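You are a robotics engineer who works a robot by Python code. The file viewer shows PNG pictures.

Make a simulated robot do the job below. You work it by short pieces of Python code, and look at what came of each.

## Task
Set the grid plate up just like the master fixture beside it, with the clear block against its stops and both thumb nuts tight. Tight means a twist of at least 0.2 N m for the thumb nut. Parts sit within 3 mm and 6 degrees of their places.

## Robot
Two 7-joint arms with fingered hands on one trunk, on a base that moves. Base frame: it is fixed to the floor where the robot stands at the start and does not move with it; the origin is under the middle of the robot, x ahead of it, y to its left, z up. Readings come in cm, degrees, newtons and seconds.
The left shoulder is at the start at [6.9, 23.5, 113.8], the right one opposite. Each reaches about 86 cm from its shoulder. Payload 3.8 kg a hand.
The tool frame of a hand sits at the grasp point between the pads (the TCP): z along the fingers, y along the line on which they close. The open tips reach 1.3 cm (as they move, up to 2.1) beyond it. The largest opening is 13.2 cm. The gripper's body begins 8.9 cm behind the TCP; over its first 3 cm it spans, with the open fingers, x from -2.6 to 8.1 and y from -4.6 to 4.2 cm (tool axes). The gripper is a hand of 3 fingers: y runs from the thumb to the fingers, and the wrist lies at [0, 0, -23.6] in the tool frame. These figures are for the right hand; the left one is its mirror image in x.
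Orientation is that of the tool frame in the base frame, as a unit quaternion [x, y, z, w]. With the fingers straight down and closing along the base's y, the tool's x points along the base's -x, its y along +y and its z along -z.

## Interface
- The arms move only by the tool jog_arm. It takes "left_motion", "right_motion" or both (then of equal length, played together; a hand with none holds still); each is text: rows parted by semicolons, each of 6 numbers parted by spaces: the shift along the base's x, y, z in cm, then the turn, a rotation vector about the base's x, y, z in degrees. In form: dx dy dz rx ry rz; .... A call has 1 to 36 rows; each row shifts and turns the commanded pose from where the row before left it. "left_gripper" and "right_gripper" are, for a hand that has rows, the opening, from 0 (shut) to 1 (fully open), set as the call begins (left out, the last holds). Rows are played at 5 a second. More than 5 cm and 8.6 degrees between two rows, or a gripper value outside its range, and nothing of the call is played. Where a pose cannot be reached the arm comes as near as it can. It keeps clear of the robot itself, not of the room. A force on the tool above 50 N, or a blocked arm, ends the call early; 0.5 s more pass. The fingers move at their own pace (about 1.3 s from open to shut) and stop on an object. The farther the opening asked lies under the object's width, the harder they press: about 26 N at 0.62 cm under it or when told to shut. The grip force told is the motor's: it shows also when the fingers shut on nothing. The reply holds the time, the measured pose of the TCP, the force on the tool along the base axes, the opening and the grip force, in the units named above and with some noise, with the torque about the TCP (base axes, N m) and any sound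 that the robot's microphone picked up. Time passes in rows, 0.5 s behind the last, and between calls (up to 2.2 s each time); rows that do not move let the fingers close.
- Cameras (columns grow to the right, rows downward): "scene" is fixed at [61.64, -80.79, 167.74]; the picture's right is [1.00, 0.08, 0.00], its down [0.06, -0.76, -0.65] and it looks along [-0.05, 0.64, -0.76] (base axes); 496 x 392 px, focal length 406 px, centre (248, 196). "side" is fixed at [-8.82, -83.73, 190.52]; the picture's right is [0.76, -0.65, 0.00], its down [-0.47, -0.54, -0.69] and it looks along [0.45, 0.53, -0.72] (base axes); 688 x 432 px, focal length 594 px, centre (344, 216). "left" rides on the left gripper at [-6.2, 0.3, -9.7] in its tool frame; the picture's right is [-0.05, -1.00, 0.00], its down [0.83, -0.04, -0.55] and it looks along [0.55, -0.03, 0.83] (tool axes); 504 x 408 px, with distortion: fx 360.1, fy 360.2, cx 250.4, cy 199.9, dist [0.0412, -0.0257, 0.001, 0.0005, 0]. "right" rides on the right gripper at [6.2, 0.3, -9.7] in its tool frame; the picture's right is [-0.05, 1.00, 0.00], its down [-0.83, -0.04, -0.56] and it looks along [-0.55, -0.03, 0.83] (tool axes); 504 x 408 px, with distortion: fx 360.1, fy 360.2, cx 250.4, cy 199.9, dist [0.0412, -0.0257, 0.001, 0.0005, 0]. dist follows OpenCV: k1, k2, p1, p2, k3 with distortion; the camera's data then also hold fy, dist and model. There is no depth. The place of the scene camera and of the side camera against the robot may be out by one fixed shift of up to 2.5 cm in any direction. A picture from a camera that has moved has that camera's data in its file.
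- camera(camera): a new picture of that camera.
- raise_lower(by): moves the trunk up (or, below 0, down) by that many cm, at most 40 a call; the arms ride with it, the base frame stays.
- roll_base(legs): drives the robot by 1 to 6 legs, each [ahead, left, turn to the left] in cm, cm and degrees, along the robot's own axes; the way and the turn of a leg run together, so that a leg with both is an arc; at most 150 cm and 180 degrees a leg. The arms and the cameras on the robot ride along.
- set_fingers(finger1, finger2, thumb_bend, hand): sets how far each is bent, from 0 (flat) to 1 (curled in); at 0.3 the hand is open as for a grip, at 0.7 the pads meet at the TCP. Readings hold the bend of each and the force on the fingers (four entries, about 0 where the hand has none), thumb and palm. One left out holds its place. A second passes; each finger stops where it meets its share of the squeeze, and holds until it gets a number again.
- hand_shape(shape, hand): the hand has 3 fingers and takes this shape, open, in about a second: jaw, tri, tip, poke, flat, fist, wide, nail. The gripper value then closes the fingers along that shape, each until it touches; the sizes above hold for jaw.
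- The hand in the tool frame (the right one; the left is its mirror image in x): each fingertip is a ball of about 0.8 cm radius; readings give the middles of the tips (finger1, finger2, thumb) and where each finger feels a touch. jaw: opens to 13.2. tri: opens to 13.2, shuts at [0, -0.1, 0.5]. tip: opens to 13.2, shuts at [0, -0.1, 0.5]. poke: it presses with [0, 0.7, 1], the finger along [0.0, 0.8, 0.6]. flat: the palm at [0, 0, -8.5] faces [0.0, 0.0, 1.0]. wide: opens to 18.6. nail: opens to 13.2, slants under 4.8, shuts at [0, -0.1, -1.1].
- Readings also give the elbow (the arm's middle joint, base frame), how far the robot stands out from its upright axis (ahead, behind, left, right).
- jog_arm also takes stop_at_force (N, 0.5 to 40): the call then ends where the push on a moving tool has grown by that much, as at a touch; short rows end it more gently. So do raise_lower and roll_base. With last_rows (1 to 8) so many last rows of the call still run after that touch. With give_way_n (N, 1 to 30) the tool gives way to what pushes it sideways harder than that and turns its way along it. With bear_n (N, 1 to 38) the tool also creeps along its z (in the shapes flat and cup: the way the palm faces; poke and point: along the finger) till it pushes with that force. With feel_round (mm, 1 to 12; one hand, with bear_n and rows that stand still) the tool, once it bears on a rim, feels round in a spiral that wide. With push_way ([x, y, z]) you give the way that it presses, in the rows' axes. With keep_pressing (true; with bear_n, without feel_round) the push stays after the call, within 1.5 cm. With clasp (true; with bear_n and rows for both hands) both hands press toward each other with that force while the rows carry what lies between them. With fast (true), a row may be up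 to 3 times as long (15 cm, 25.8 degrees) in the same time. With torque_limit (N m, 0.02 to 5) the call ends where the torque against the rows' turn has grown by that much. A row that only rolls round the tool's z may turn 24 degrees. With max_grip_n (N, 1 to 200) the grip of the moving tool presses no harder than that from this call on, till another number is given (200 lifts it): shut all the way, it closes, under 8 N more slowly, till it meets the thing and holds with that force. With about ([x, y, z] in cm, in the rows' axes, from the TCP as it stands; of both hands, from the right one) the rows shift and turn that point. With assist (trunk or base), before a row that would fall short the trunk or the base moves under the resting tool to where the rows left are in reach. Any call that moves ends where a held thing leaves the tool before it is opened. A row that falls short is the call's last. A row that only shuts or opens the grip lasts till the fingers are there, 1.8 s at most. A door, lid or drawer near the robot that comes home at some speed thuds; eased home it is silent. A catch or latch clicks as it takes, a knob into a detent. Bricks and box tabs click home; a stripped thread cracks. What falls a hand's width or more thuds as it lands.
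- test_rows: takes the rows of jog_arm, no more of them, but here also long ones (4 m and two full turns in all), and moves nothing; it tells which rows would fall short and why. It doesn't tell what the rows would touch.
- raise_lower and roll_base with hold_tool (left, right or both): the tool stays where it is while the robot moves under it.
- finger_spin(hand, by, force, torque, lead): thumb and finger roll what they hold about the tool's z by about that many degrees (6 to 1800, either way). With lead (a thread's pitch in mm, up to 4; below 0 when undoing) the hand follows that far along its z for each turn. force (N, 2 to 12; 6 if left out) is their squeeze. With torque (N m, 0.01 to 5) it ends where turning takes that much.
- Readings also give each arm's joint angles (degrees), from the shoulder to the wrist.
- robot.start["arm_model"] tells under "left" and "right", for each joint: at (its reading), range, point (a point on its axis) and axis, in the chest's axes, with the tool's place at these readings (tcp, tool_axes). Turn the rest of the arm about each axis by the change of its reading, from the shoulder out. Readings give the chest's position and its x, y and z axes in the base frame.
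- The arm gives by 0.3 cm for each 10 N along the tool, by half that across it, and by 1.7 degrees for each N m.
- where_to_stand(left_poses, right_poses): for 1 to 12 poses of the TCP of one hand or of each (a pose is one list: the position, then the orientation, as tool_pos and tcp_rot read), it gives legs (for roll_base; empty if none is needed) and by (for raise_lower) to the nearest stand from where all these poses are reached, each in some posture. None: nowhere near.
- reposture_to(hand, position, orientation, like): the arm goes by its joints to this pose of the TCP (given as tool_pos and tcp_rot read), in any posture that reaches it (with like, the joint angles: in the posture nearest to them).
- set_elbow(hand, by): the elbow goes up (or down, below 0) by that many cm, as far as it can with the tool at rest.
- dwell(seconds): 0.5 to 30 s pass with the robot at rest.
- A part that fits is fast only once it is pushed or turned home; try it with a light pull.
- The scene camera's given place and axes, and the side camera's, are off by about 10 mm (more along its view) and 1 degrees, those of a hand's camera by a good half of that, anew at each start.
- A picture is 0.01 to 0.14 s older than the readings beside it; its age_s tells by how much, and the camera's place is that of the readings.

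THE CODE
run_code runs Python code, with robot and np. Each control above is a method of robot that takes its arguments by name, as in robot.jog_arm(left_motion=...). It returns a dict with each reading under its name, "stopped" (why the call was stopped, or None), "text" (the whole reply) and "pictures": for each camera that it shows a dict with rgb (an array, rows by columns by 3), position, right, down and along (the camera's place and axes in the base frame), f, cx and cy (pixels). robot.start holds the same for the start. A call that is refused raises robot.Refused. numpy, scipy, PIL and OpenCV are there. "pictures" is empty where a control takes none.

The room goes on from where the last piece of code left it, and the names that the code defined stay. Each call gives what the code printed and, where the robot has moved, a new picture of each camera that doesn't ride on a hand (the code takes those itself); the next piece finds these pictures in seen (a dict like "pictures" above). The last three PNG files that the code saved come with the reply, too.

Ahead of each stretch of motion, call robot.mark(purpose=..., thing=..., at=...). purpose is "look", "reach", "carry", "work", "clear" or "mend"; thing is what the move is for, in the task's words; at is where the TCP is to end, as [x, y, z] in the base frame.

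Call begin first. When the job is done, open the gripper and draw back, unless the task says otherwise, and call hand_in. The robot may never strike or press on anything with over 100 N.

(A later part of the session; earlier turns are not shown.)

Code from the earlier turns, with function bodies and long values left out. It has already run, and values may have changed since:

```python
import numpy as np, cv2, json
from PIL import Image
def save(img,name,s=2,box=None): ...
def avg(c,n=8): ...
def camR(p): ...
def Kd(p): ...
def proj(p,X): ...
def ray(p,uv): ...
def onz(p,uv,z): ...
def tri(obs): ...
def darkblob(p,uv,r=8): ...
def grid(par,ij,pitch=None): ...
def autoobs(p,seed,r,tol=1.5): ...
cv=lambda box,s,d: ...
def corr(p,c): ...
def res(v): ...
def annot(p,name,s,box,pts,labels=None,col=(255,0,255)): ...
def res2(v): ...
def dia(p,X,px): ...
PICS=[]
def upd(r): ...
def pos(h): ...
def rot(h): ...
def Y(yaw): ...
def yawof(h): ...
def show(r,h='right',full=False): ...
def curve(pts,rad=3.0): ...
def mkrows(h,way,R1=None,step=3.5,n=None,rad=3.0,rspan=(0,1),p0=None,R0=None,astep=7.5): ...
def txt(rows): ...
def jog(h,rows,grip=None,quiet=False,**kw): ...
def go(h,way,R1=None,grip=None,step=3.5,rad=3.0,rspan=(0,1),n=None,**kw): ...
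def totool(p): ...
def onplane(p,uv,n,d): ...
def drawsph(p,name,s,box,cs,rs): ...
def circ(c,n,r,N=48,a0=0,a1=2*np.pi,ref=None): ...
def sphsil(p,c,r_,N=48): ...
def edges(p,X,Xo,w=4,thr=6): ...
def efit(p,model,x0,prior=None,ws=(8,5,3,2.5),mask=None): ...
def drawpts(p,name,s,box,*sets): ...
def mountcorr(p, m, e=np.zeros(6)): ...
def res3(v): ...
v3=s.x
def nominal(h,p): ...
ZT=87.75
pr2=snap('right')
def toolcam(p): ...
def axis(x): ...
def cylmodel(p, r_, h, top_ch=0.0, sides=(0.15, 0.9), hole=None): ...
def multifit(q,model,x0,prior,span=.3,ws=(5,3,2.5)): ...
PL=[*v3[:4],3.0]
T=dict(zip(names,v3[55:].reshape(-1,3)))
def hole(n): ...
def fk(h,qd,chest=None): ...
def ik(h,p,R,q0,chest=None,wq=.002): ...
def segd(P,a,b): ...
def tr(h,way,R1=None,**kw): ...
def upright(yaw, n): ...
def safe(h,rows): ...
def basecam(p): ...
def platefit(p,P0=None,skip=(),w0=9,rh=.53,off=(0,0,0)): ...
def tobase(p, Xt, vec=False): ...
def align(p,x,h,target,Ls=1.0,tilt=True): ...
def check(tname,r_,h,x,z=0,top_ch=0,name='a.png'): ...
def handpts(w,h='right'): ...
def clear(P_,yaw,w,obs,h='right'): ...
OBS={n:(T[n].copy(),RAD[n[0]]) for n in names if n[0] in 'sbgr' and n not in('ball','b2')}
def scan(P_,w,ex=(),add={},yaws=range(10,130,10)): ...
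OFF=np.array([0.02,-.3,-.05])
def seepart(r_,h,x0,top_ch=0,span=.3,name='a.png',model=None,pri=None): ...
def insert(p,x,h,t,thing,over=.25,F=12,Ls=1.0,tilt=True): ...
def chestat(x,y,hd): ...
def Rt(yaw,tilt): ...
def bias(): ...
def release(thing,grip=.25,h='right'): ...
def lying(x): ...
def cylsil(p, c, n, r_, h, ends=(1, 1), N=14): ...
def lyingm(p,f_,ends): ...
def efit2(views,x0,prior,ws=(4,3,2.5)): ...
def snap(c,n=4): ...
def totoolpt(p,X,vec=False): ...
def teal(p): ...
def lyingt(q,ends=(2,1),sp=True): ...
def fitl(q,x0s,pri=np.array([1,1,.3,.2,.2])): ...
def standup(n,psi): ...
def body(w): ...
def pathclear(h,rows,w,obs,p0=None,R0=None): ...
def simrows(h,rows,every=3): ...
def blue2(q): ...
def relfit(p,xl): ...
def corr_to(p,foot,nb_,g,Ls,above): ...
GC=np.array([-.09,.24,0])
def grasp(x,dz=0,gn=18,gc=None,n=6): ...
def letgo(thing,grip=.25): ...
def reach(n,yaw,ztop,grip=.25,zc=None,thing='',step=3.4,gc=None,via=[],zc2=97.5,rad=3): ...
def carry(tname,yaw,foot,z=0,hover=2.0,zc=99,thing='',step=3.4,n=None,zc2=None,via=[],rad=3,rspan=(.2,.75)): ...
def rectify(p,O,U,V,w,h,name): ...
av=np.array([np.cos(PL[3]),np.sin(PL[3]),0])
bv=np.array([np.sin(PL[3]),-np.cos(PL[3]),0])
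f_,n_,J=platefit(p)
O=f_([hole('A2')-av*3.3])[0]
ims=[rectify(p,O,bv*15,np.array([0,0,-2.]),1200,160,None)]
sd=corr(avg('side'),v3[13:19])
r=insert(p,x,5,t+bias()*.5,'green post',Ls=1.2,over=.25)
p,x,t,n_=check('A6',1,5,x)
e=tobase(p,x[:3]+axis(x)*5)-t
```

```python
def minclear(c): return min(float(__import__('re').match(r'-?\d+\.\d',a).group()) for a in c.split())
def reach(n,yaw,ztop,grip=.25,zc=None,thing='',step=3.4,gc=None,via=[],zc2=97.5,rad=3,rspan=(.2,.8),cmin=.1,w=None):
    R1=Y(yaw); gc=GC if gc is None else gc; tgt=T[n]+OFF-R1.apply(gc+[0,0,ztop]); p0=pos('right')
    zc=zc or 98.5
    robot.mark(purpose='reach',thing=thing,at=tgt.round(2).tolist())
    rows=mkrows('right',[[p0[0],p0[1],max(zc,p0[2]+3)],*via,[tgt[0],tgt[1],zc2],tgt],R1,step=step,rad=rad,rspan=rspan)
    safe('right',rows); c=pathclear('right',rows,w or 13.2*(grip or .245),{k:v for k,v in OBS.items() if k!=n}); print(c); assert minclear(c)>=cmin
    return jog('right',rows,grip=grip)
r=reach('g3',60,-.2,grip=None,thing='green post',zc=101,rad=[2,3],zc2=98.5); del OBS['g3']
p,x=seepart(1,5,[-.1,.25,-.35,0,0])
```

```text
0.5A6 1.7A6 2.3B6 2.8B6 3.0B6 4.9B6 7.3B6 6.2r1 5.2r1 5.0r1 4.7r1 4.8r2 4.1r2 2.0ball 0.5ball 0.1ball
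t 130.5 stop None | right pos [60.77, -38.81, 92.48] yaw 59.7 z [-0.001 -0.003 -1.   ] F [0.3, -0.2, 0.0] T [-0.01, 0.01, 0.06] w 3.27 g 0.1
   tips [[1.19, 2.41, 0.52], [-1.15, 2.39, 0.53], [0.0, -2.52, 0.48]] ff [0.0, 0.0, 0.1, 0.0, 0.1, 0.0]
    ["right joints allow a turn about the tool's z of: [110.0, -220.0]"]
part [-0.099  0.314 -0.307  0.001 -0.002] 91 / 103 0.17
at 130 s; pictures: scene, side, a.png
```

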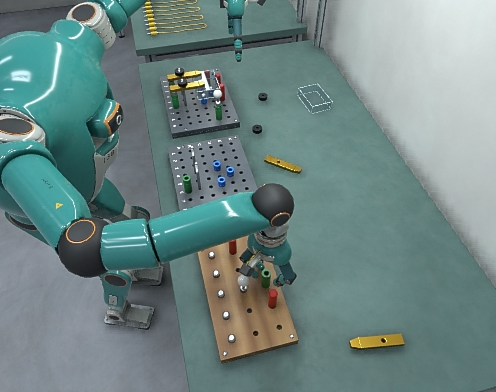

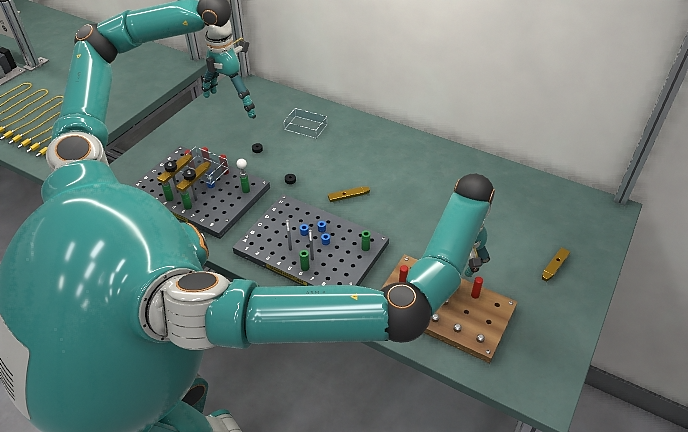

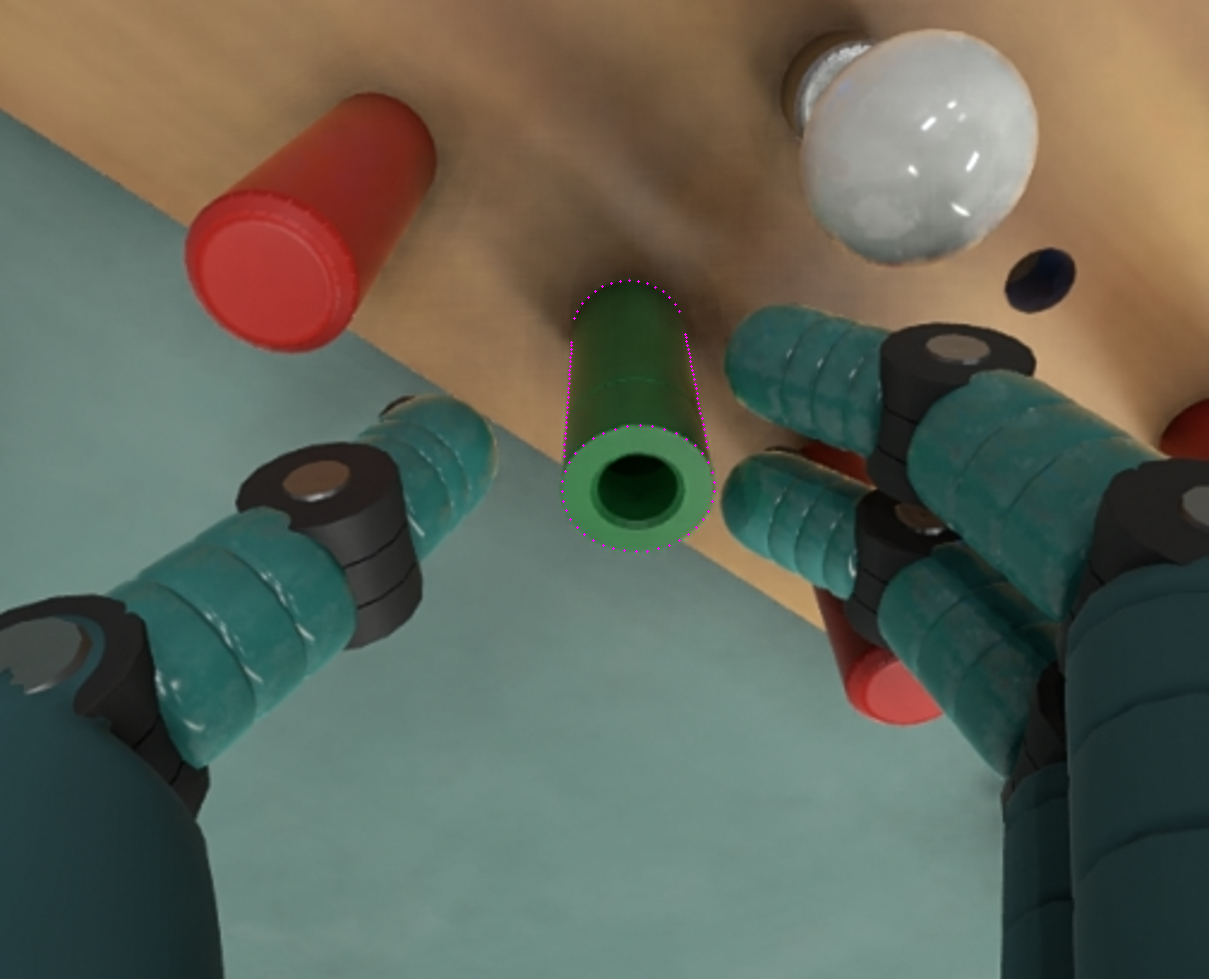

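```python
def carry(tname,yaw,foot,z=0,hover=2.0,zc=99,thing='',step=3.4,n=None,zc2=None,via=[],rad=3,rspan=(.2,.75),cmin=.1,w=1.2):
    R1=Y(yaw) if n is None else upright(yaw,n); tgt=hole(tname)+OFF+[0,0,z+hover+.05]-R1.apply(foot); p0=pos('right')
    robot.mark(purpose='carry',thing=thing,at=(tgt-[0,0,hover]).round(2).tolist())
    rows=np.vstack([[[0,0,.5,0,0,0]],mkrows('right',[[p0[0],p0[1],zc],*via,[tgt[0],tgt[1],zc2 or zc],tgt],R1,p0=p0+[0,0,.5],step=step,rad=rad,rspan=rspan)])
    c=pathclear('right',rows,w,{k:v for k,v in OBS.items() if k!=tname}); print(c); assert minclear(c)>=cmin
    return jog('right',safe('right',rows))
r=grasp(x)
assert r['right_grip_force']>5 and r['right_gripper_width']>.7
r=carry('A4',68,[-.1,.15,x[2]+4.95],thing='green post',zc=102,via=[[*(hole('A8')+OFF)[:2],101.5]],zc2=101,rad=[2.5,4,1.5]); print(r['right_joint angles'])
p,x,t,n_=check('A4',1,5,[-.1,.2,x[2]-.05,0,0],name='b.png')
```

```text
t 132.8 stop None | right pos [60.75, -38.84, 92.5] yaw 59.7 z [-0.001 -0.003 -1.   ] F [-0.1, 0.3, -0.1] T [-0.02, 0.01, -0.01] w 1.04 g 17.9
   tips [[1.25, 1.18, 0.48], [-1.2, 1.21, 0.54], [0.01, -1.28, 0.4]] ff [8.4, 9.0, 0.0, 0.1, 14.7, 0.0]
    ['left_mean force: [-0.17, -0.18, -0.01]', 'right_mean force: [-0.31, -0.11, -0.09]', 'right_touch: [[0.78, 0.81, 0.58], [-0.78, 0.86, 0.59], [0.02, -0.71, 0.45]]', "right joints allow a turn about the tool's z of: [110.0, -220.0]"]
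0.6ball 1.2ball 2.8ball 5.8r4 7.6r2 7.6r2 7.4r1 7.3r1 7.4r1 8.5r1 9.2B6 6.9B6 4.8B6 3.8B6 3.0B6 3.3B4 1.2B4 1.0B4 1.0B4
t 137.1 stop None | right pos [37.02, -7.9, 94.36] yaw 68.5 z [ 0.  0. -1.] F [0.7, -0.1, -1.1] T [0.01, -0.01, -0.03] w 1.03 g 18.3
   tips [[1.25, 1.18, 0.48], [-1.2, 1.21, 0.54], [-0.07, -1.38, 0.21]] ff [8.5, 9.6, 0.0, 0.0, 14.8, 0.0]
    ['right_touch: [[0.61, 0.9, 0.57], [-0.83, 0.77, 0.59], [0.02, -0.7, 0.44]]', "right joints allow a turn about the tool's z of: [50.0, -290.0]"]
[106.8, 50.0, -67.2, 125.9, -82.2, 92.7, 121.3]
part [ 0.005  0.249 -0.312 -0.02  -0.032] 76 / 86 0.09 | plate [ 0.03  -0.253  0.12  -0.003  0.    -0.003  0.535] 13 0.1
foot-target [ 0.023 -0.076  1.814] axis [0.037 0.013 0.001]
at 137 s; pictures: scene, side, b.png
```

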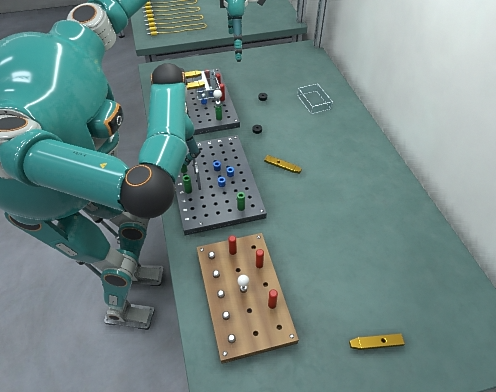

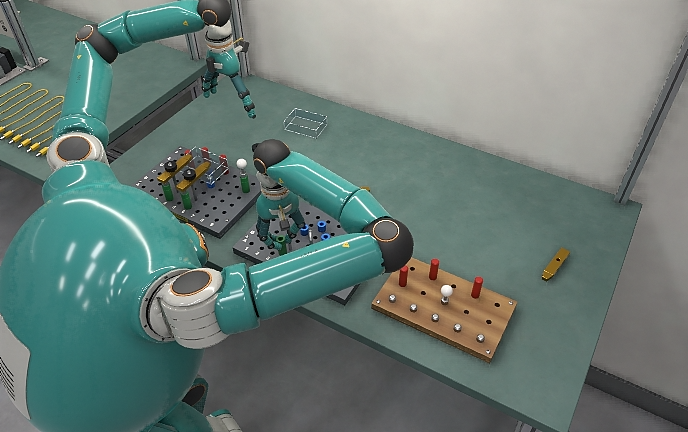

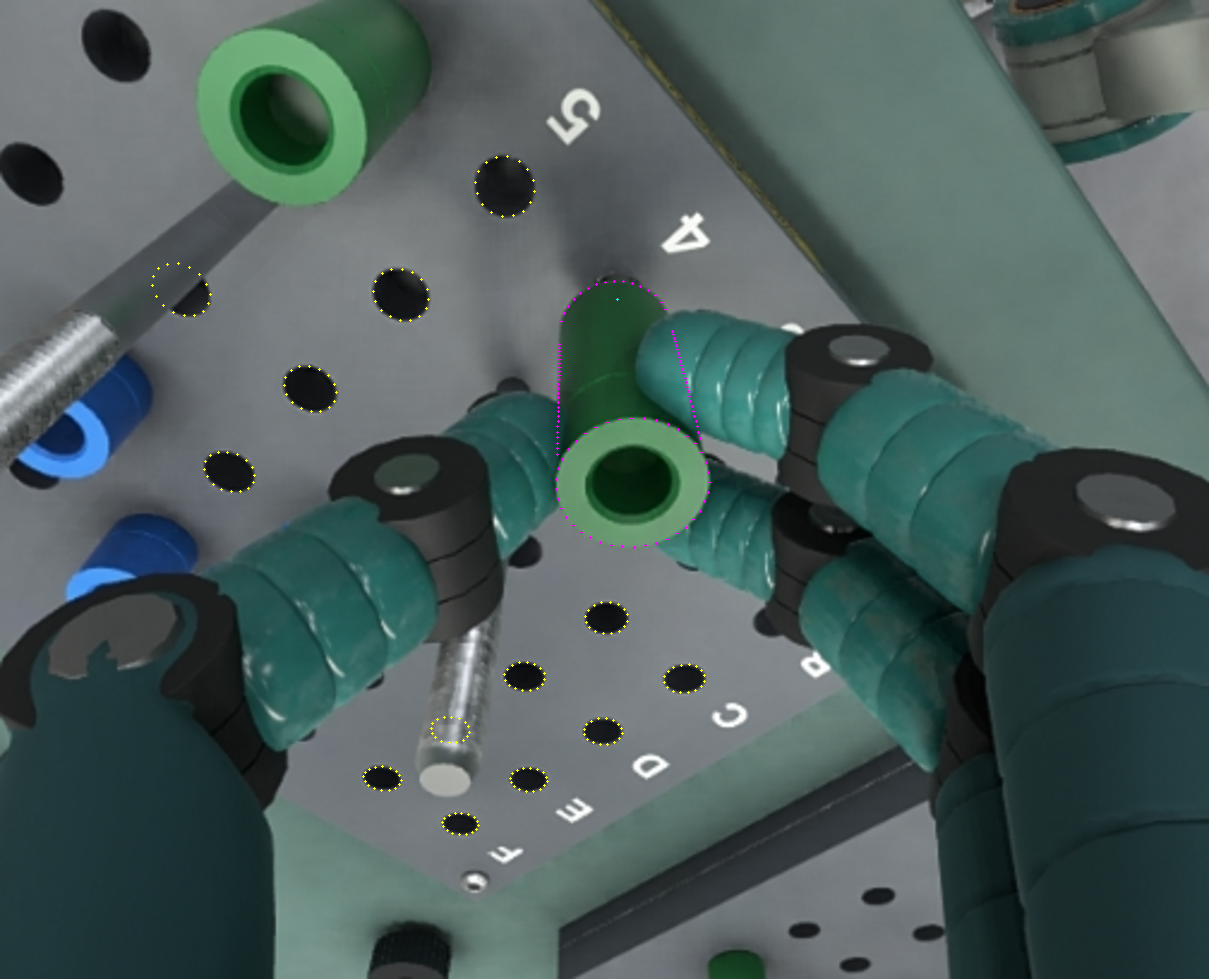

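```python
r=insert(p,x,5,t+bias()*.5,'green post',Ls=1.2,over=.22)
p,x,t,n_=check('A4',1,5,x)
e=tobase(p,x[:3]+axis(x)*5)-t
assert np.linalg.norm(e[:2])<.2 and e[2]<.12
letgo('green post',.23); OBS['A4']=(hole('A4')+[0,0,5],1.)
# button shape from the picture at the first blue post
q=toolcam(pr2); zf=-.18+2.0
def btn_shape(c0):
    def m(x):
        c=np.array([x[0],x[1],zf]); n=np.array([0,0,1.])
        return cylsil(q,c-n*x[2],n,x[3],x[2],ends=(2,1),N=20)[:2]+[circ(c-n*x[4],n,x[5],30)]
    return m
for uv in [(306,210),(117,478)]:
    c=onplane(q,np.array([uv])/2.4,[0,0,1],zf-1.05)[0]
    out=[efit(q,btn_shape(c),[c[0],c[1],hc,.8,H_,.45],prior=np.array([.3,.3,.3,.1,.3,.1]),ws=(3,2.5,2)) for hc in(.6,.75,.9) for H_ in (1.0,1.15)]
    xs,I=max(out,key=lambda a:a[1]['inl']); print(xs.round(3),I['inl'],I['n'],I['med'])
    if uv[0]==306: u1=I['u']
drawpts(q,'b.png',6,(20,35,180,220),u1,I['u'])
```

```text
corr [ 0.161  0.144 -1.817] [-0.56  2.14  0.  ]
t 139.6 stop None | right pos [37.12, -7.73, 92.66] yaw 68.5 z [-0.035 -0.009 -0.999] F [0.8, 0.0, 2.6] T [0.04, -0.07, 0.01] w 1.05 g 17.5
   tips [[1.25, 1.18, 0.48], [-1.2, 1.21, 0.54], [-0.07, -1.38, 0.21]] ff [9.0, 9.9, 0.0, 0.0, 16.5, 0.0]
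    ['right_touch: [[0.65, 0.84, 0.61], [-0.74, 0.77, 0.64], [-0.07, -0.76, 0.52]]', "right joints allow a turn about the tool's z of: [50.0, -290.0]"]
part [ 0.029  0.257 -0.351 -0.025 -0.039] 76 / 88 0.13 | plate [-0.086 -0.257  0.062 -0.004 -0.001 -0.002  0.535] 17 0.1
foot-target [-0.031  0.056 -0.024] axis [0.011 0.005 0.   ]
t 140.7 stop None | right pos [37.09, -7.75, 92.52] yaw 68.5 z [-0.035 -0.009 -0.999] F [-0.3, -0.2, 0.0] T [-0.01, -0.01, 0.03] w 3.13 g 0.1
   tips [[1.23, 2.28, 0.52], [-1.18, 2.34, 0.59], [-0.03, -2.42, 0.39]] ff [0.0, 0.0, 0.0, 0.0, 0.0, 0.0]
    ['left_mean force: [0.01, -0.03, 0.1]', 'right_mean force: [0.5, -0.2, 1.56]', "right joints allow a turn about the tool's z of: [50.0, -290.0]"]
[ 3.444 -3.481  0.907  0.806  1.221  0.431] 83 84 0.09
[-0.262 -7.151  0.666  0.807  0.991  0.45 ] 59 71 0.22
at 141 s; pictures: scene, side, a.png, b.png
```

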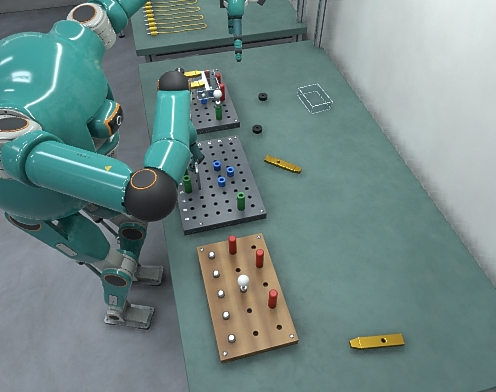

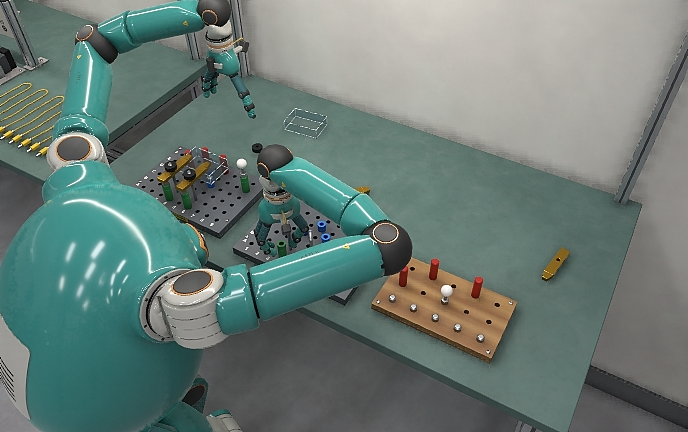

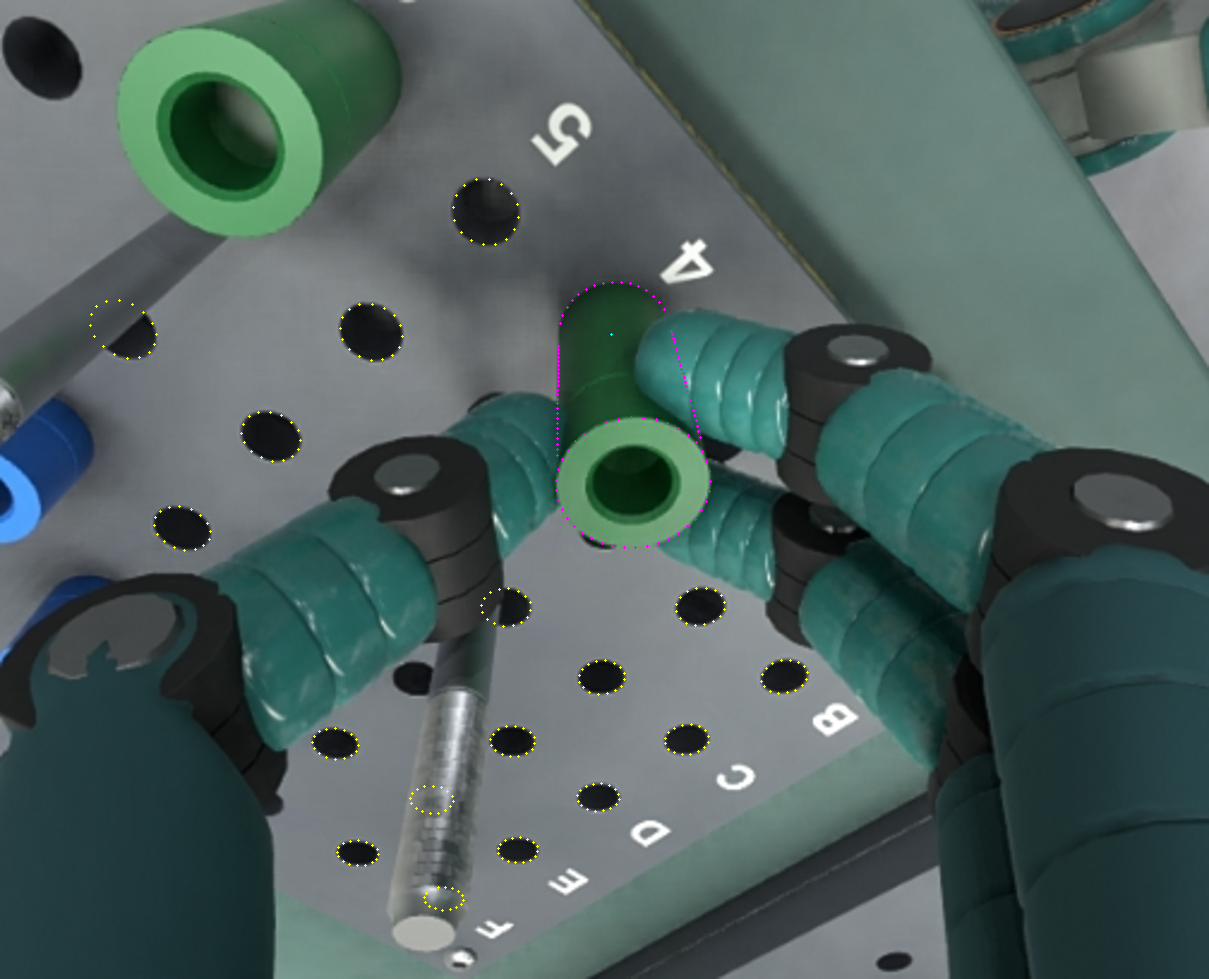

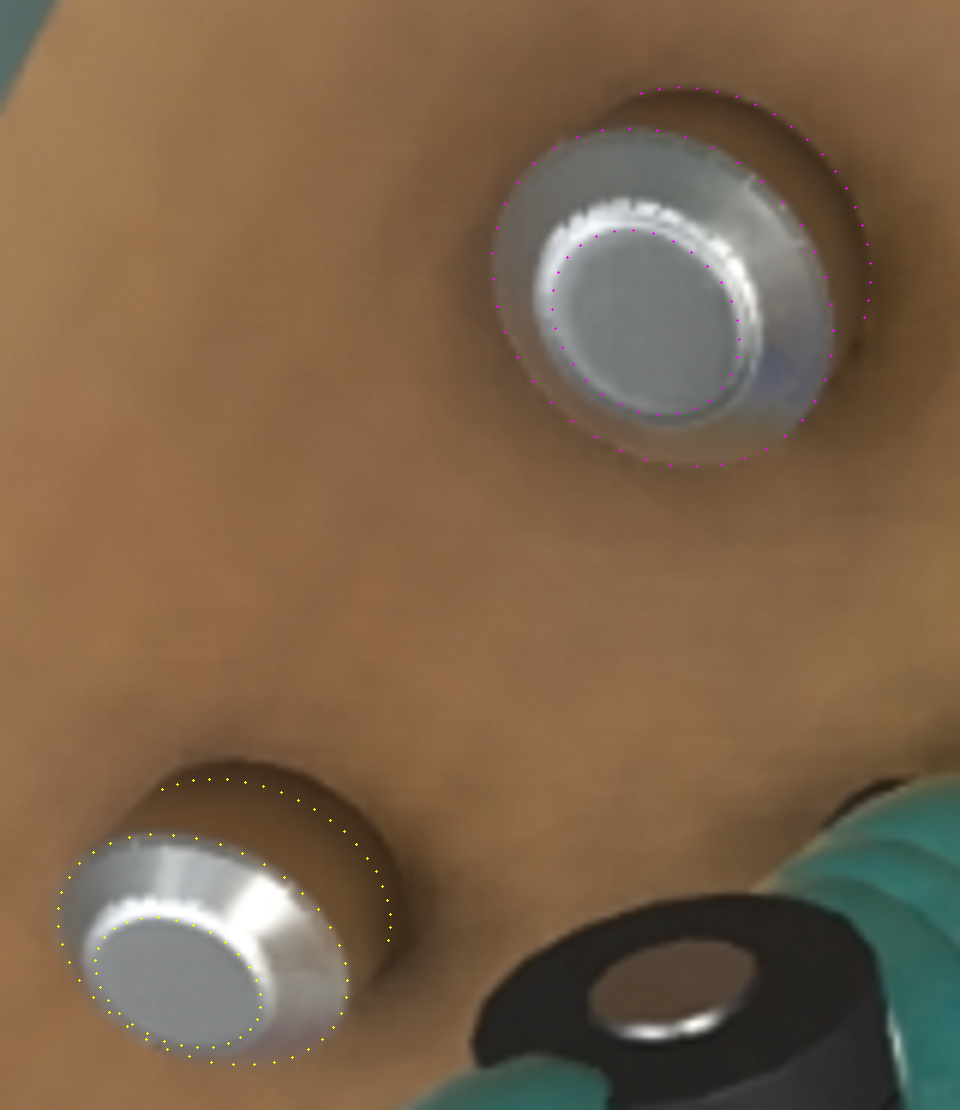

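```python
pn=[pp for pp in PICS if pp['t']==68.6][0]; q=toolcam(pn)
print(onplane(q,np.array([(1054,381)])/2.4,[1,0,0],2.1),onplane(q,np.array([(193,498)])/2.4,[1,0,0],.95))
pn=[pp for pp in PICS if pp['t']==75.9][0]; q=toolcam(pn)
print(onplane(q,np.array([(864,378)])/2.4,[1,0,0],2.1),onplane(q,np.array([(1225,508)])/2.4,[1,0,0],2.25),onplane(q,np.array([(288,492)])/2.4,[1,0,0],.95),onplane(q,np.array([(-15,672)])/2.4,[1,0,0],1.15))
handpts_jaw=handpts
def handpts_nail(w,h='right'):
    yt=w/2+.8; P=[]
    def cap(a,b,ra,rb,n=6):
        for t in np.linspace(0,1,n): P.append([*(np.array(a)*(1-t)+np.array(b)*t),ra*(1-t)+rb*t])
    for x_ in (1.2,-1.2):
        a=[x_,yt,-1.05]; b=[x_,yt+2.1,-1.8]; c=[x_,3.9+yt*.7,-4.4]; d=[x_,3.0,-9]
        cap(a,b,.85,1.0); cap(b,c,1.0,1.2); cap(c,d,1.2,1.3)
    a=[0,-yt,-1.05]; b=[0,-yt-1.9,-1.9]; c=[0,-3.9-yt*.7,-4.5]; d=[0,-3.2,-9]
    cap(a,b,.9,1.05); cap(b,c,1.05,1.3); cap(c,d,1.3,1.35)
    cap([0,0,-11.5],[6.5*(1 if h=='right' else -1),.3,-10.6],2.8,1.7)
    return np.array(P)
handpts=handpts_nail
for n in ('s1','s2','s3','s4','s5'): T[n][2]=ZT+1.2; OBS[n]=(T[n]-[0,0,.1],.8)
def scan(P_,w,ex=(),add={},yaws=range(10,130,10),gc=(-.1,.15,0)):
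    o={k:v for k,v in {**OBS,**add}.items() if k not in ex}
    print('  ',' '.join('%d:%s%s'%(yw,*clear(np.array(P_)-Y(yw).apply(gc),yw,w,o)) for yw in yaws))
cap_=lambda n,z:{n:(hole(n)+[0,0,z+1.1],.8)}
for n,ex in [('s1',[]),('s3',['s1']),('s2',['s1','s3']),('s4',['s1','s2','s3']),('s5',['s4'])]:
    print(n); scan(T[n]-[0,0,1.3],3.0,ex+[n],yaws=range(20,115,8))
for n,z,add in [('E5',2,{}),('A6',5,{}),('D4',2,cap_('E5',2)),('D6',2,{**cap_('E5',2),**cap_('D4',2)}),('A4',5,cap_('A6',5))]:
    print(n); scan(hole(n)+[0,0,z-.1],3.2,[n],add,yaws=range(20,90,6))
```

```text
[[ 2.1         4.48682109 -1.86706406]] [[ 0.95       -4.71572878 -1.62984321]]
[[ 2.1         2.67609652 -1.61978875]] [[ 2.25        4.68404245 -4.27731507]] [[ 0.95       -3.65482538 -1.58682178]] [[ 1.15       -5.29266296 -4.43935966]]
s1
   20:-0.4s2 28:-0.4s2 36:-0.1s2 44:0.3s2 52:0.9s2 60:1.4s2 68:1.5r1 76:0.8r1 84:0.2r1 92:-0.5r1 100:-1.2r1 108:-1.9r1
s3
   20:-0.4s4 28:-0.4s2 36:-0.5s2 44:-0.4s2 52:-0.0s2 60:0.5s2 68:0.9s2 76:0.5ball 84:-0.2ball 92:-0.9ball 100:-1.5ball 108:-2.2ball
s2
   20:1.8r1 28:1.8ball 36:1.0ball 44:0.2ball 52:-0.5ball 60:-1.0ball 68:-1.1ball 76:-0.7ball 84:-0.1ball 92:0.7ball 100:1.4ball 108:2.2ball
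s4
   20:-0.4s5 28:-0.4s5 36:-0.1s5 44:0.3s5 52:0.8s5 60:1.4s5 68:1.9s5 76:2.3s5 84:2.7s5 92:2.8r4 100:2.4r4 108:2.2r4
s5
   20:3.6ball 28:3.6s3 36:3.6s3 44:3.8s3 52:4.1s3 60:4.5s3 68:5.0s3 76:5.6s3 84:6.1s3 92:6.0r4 100:5.3r4 108:4.6r4
E5
   20:0.4D4 26:0.3D4 32:0.3D4 38:0.3D4 44:0.3D4 50:0.3D4 56:0.4D4 62:0.5D4 68:0.4D4 74:0.4D4 80:0.3D4 86:0.3D4
A6
   20:0.5B4 26:0.8A4 32:0.8A4 38:0.8A4 44:0.9A4 50:1.0A4 56:1.3A4 62:1.1B6 68:0.9B6 74:0.6B6 80:0.3B6 86:0.0B6
D4
   20:0.8D6 26:0.9D6 32:0.6E5 38:0.3E5 44:-0.1E5 50:-0.4E5 56:-0.6E5 62:-0.7E5 68:-0.7E5 74:-0.6E5 80:-0.5E5 86:-0.4B4
D6
   20:0.2E5 26:0.1D4 32:-0.1D4 38:-0.0D4 44:0.2D4 50:0.4D4 56:0.8D4 62:1.2D4 68:1.1B6 74:0.6B6 80:0.1B6 86:-0.4B6
A4
   20:-0.0A6 26:0.0A6 32:0.2A6 38:-0.3B6 44:-0.6B6 50:-0.6B6 56:-0.2B6 62:0.3B6 68:0.8B6 74:0.6B4 80:0.3B4 86:0.0B4
at 141 s; pictures: none, as the robot has not moved
```

```python
GB=np.array([-.1,.1,0])
def btnmodel(q,foot=True):
    def m(x):
        c=np.array(x[:3]); n=axis(x)   # c: centre of the shoulder ring
        return cylsil(q,c,n,.8,.9,ends=(2,1 if foot else 0),N=24)[:2 if foot else 1]+[circ(c-n*.31,n,.435,24)]
    return m
def fitbtn(p,x0,span=.2,pri=np.array([1,1,.15,.03,.03]),name='a.png',mask=True):
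    q=toolcam(p); m=teal(q) if mask else None; out=[]
    for a in (-span,0,span):
        for b in (-span,0,span):
            try: out.append(efit(q,btnmodel(q),np.array(x0)+[a,b,0,0,0],prior=pri,ws=(5,3,2),mask=m))
            except Exception as ex: pass
    x,I=max(out,key=lambda a:a[1]['inl']); print('button',x.round(3),I['inl'],'/',I['n'],I['med'])
    if name: drawpts(q,name,5,(150,110,370,290),I['u'],I['e'])
    return x
R1=Y(64); tgt=T['s1']+OFF-R1.apply(GB); tgt[2]=ZT+1.0; p0=pos('right')
robot.mark(purpose='reach',thing='rest button',at=[tgt[0],tgt[1],ZT])
handpts=handpts_jaw
rows=mkrows('right',[[p0[0],p0[1],101.5],[41,-19,101],[tgt[0],tgt[1],96.5]],R1,step=3.2,rad=[1.5,4]); c=pathclear('right',rows,3.1,{k:v for k,v in OBS.items() if k!='A4'}); print(c); assert minclear(c)>.1
r=jog('right',safe('right',rows))
r=upd(robot.hand_shape(shape='nail',hand='right')); handpts=handpts_nail
rows=np.vstack([[[0,0,-.15,0,0,0]]*4,mkrows('right',[tgt],R1,p0=pos('right')-[0,0,.6],n=8)])
r=jog('right',safe('right',rows),grip=.2)
p=snap('right'); x=fitbtn(p,[-.1,.1,.1,0,0]); save(p,'b.png',2.4)
```

```text
1.0B4 1.0B4 1.2B4 3.5B4 2.8B6 3.4B6 4.2B6 5.4B6 7.3B6 8.0r1 5.6r1 3.9r1 3.4r1 3.4r1
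t 143.9 stop None | right pos [47.8, -32.55, 96.35] yaw 63.8 z [-0.008  0.005 -1.   ] F [-0.5, 0.3, 0.5] T [0.02, 0.01, 0.0] w 3.13 g 0.0
   tips [[1.23, 2.28, 0.52], [-1.18, 2.34, 0.59], [-0.03, -2.42, 0.39]] ff [0.0, 0.0, 0.0, 0.0, 0.0, 0.0]
    ["right joints allow a turn about the tool's z of: [90.0, -240.0]"]
t 147.5 stop None | right pos [47.83, -32.87, 88.78] yaw 63.8 z [-0.001  0.002 -1.   ] F [0.2, 0.5, -0.3] T [0.01, -0.01, -0.02] w 2.66 g 0.0
   tips [[1.18, 2.07, -1.11], [-1.17, 2.05, -1.08], [0.04, -2.18, -1.22]] ff [0.0, 0.0, 0.0, 0.0, 0.1, 0.0]
    ["right joints allow a turn about the tool's z of: [90.0, -240.0]"]
button [-0.239  0.191  0.104  0.008 -0.002] 53 / 60 0.09
at 148 s; pictures: scene, side, a.png, b.png
```

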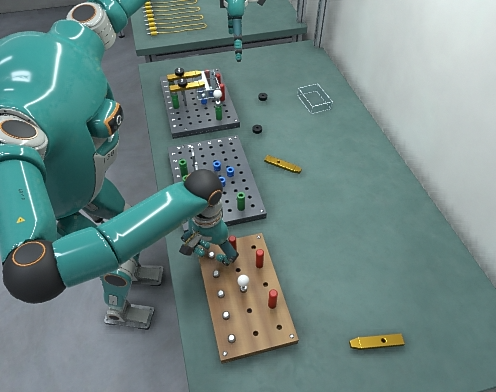

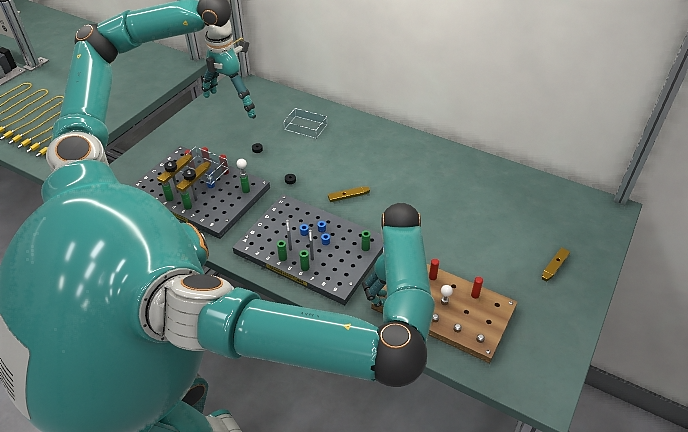

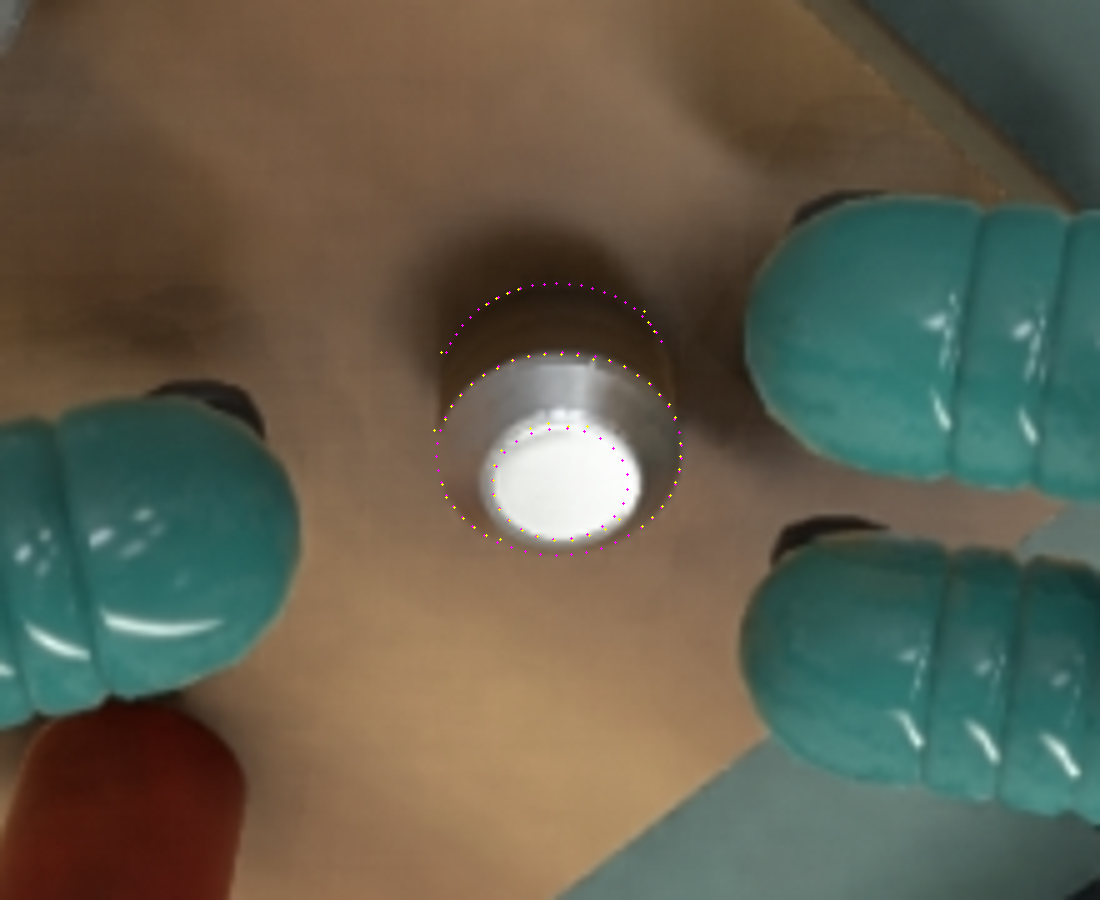

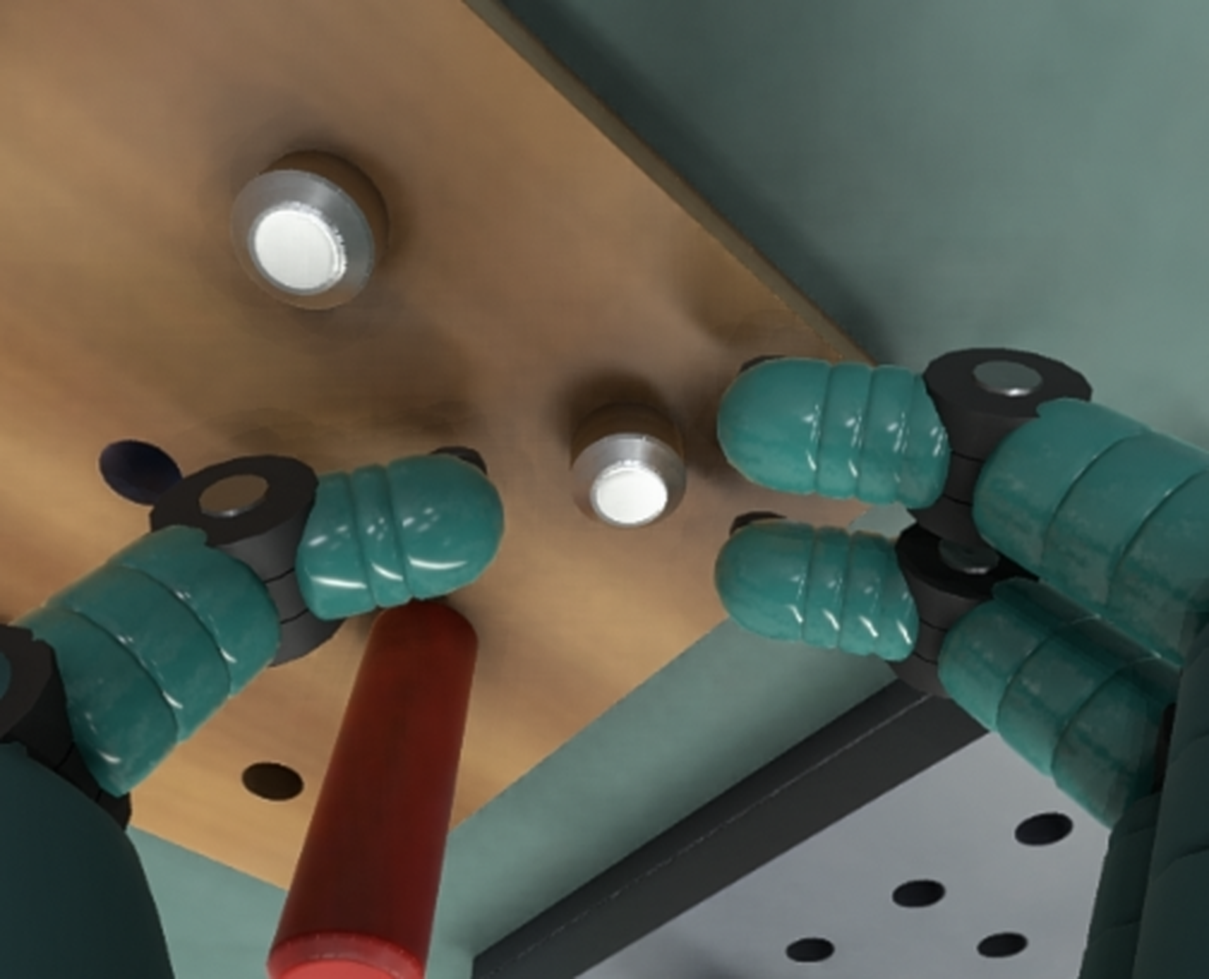

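```python
GB=np.array([-.08,.15,0])
def touchbtn(x):
    d=rot('right').apply([x[0]-GB[0],x[1]-GB[1],0]); h_=x[2]+.9
    return jog('right',[[d[0],d[1],-(h_-.35),0,0,0]]+[[0,0,-.15,0,0,0]]*6,stop_at_force=3.5)
r=touchbtn(x)
p=snap('right'); x=fitbtn(p,[-.08,.15,-1.05,0,0],name='b.png')
r=jog('right',np.zeros((1,6)),grip=0,max_grip_n=8)
p=snap('right'); x=fitbtn(p,x,pri=np.array([1,1,.1,.06,.06]))
```

```text
t 149.4 stop stopped in row 7 (right hand): the force on the tool changed by as much as was asked; the commanded pose now lies on the row's line, as far along as the tool got | right pos [47.93, -32.53, 87.81] yaw 63.8 z [ 0.001  0.003 -1.   ] F [0.0, -0.4, 1.2] T [-0.04, -0.01, -0.01] w 2.64 g 0.0
   tips [[1.18, 2.07, -1.11], [-1.17, 2.05, -1.08], [0.04, -2.18, -1.22]] ff [0.7, 0.0, 0.0, 0.0, 0.4, 0.0]
    ['right_touch: [[1.29, 1.68, -0.22], -, [-0.02, -2.18, -0.24]]', "right joints allow a turn about the tool's z of: [90.0, -240.0]", "stopped in row 7 (right hand): the force on the tool changed by as much as was asked; the commanded pose now lies on the row's line, as far along as the tool got"]
button [-0.064  0.145 -0.903  0.014  0.001] 58 / 65 0.13
t 150.1 stop None | right pos [47.95, -32.54, 87.81] yaw 63.8 z [ 0.001  0.003 -1.   ] F [-0.1, 0.1, 1.0] T [0.01, 0.0, 0.0] w 1.51 g 0.1
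   tips [[1.18, 1.42, -1.06], [-1.23, 1.51, -1.18], [0.09, -1.58, -1.23]] ff [0.4, 0.1, 0.1, 0.0, 0.7, 0.0]
    ['left_mean force: [0.1, 0.17, 0.27]', 'right_mean force: [-0.08, -0.11, 1.24]', 'right_touch: [-, -, [0.05, -1.57, -0.3]]', "right joints allow a turn about the tool's z of: [90.0, -240.0]"]
button [-0.033  0.171 -0.942  0.017  0.016] 47 / 55 0.14
at 150 s; pictures: scene, side, b.png, a.png
```

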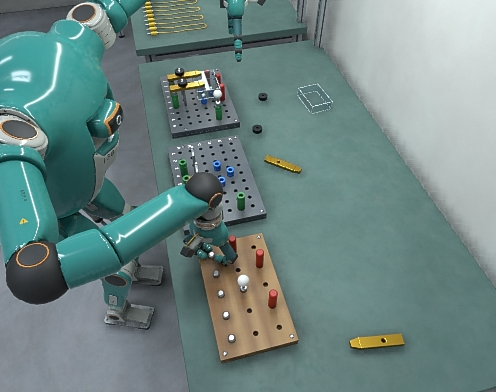

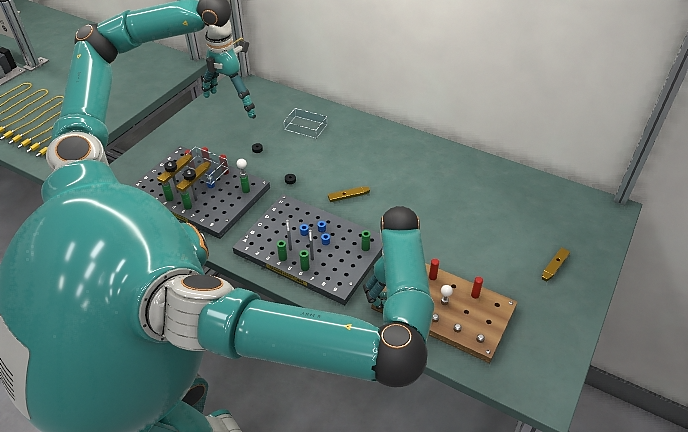

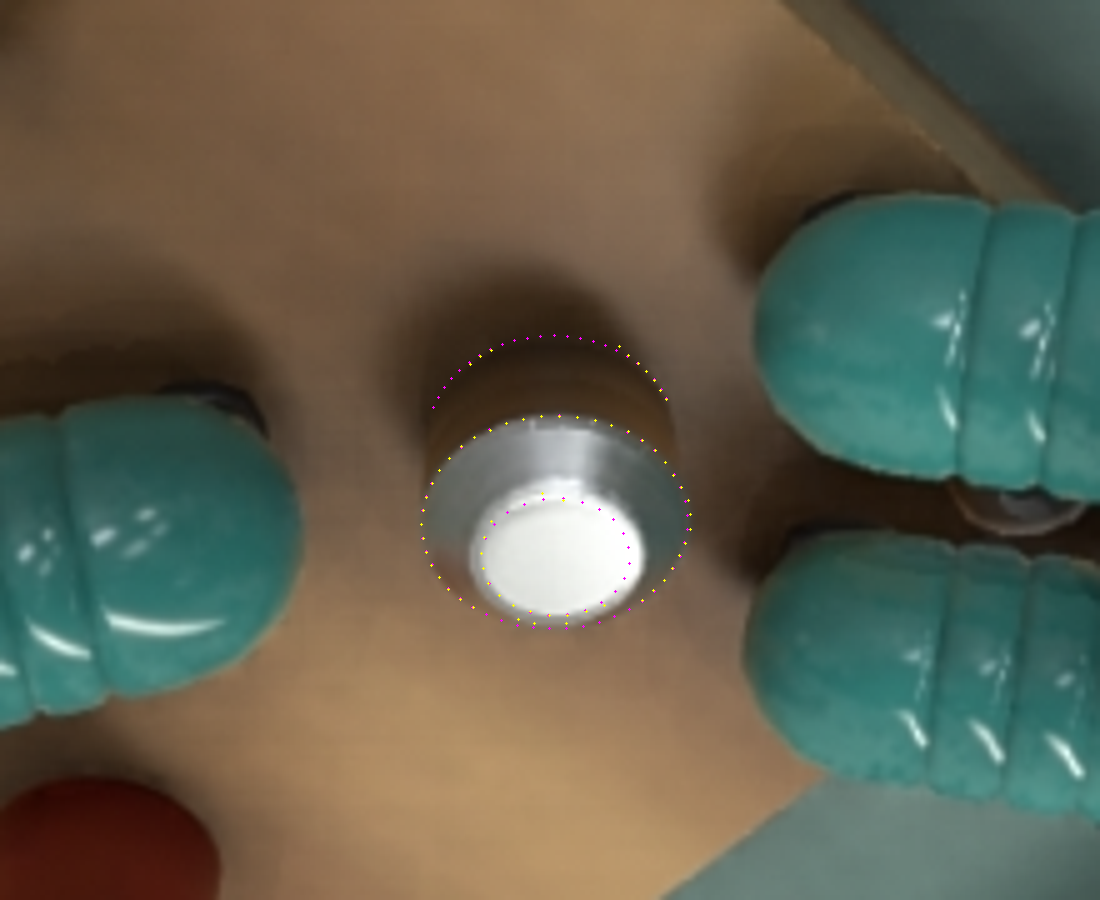

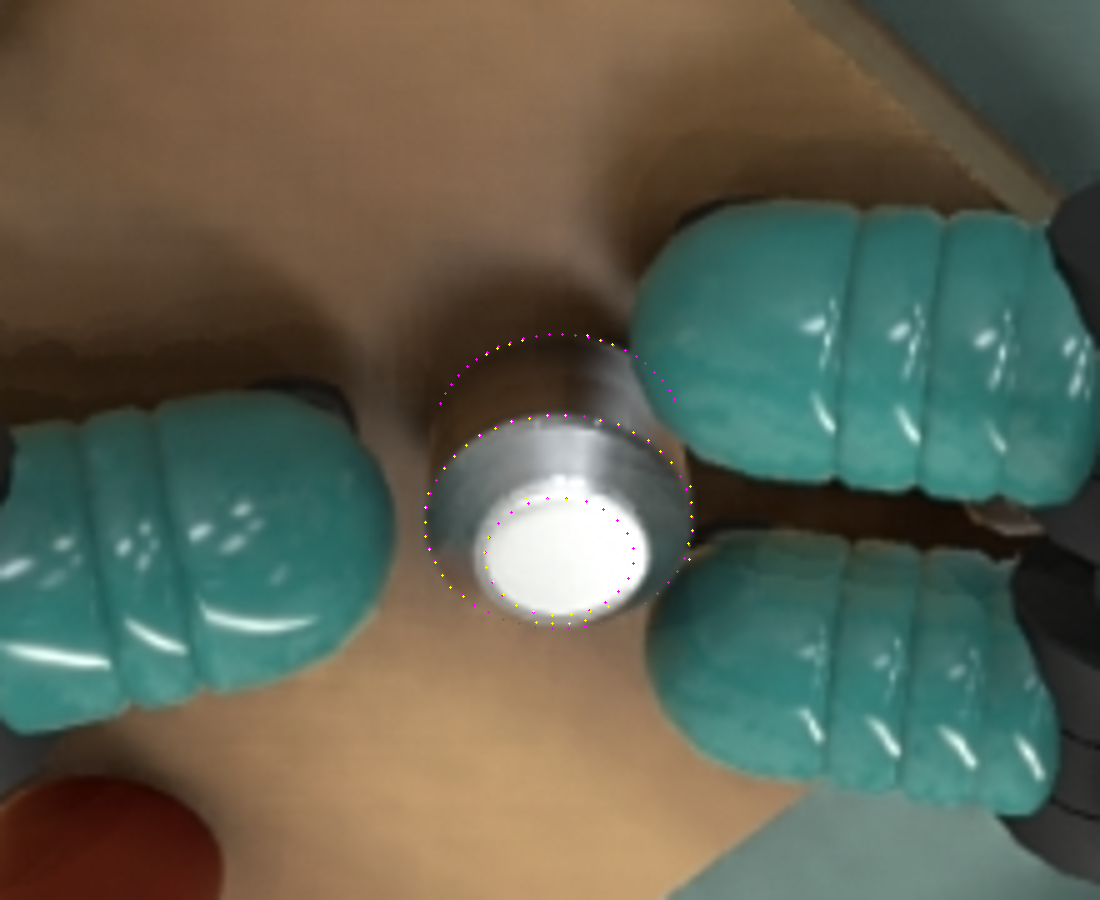

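```python
r=jog('right',np.zeros((4,6)),grip=0,max_grip_n=8)
p=snap('right'); x=fitbtn(p,x,pri=np.array([1,1,.1,.06,.06]))
```

```text
t 151.3 stop None | right pos [47.88, -32.49, 87.8] yaw 63.8 z [-0.001  0.002 -1.   ] F [-0.9, 1.6, 0.5] T [0.03, 0.0, 0.0] w 0.64 g 7.7
   tips [[1.17, 1.06, -1.11], [-1.26, 1.14, -1.1], [0.0, -1.26, -1.21]] ff [4.3, 5.2, 0.0, 0.0, 6.0, 0.0]
    ['left_mean force: [-0.24, 0.01, 0.12]', 'right_mean force: [-0.59, 0.27, 1.2]', 'right_touch: [[0.65, 0.56, -0.68], [-0.72, 0.59, -0.51], [0.0, -0.71, -1.19]]', "right joints allow a turn about the tool's z of: [90.0, -240.0]"]
button [-0.011  0.088 -0.997  0.03  -0.044] 26 / 30 0.09
at 151 s; pictures: scene, side, a.png
```

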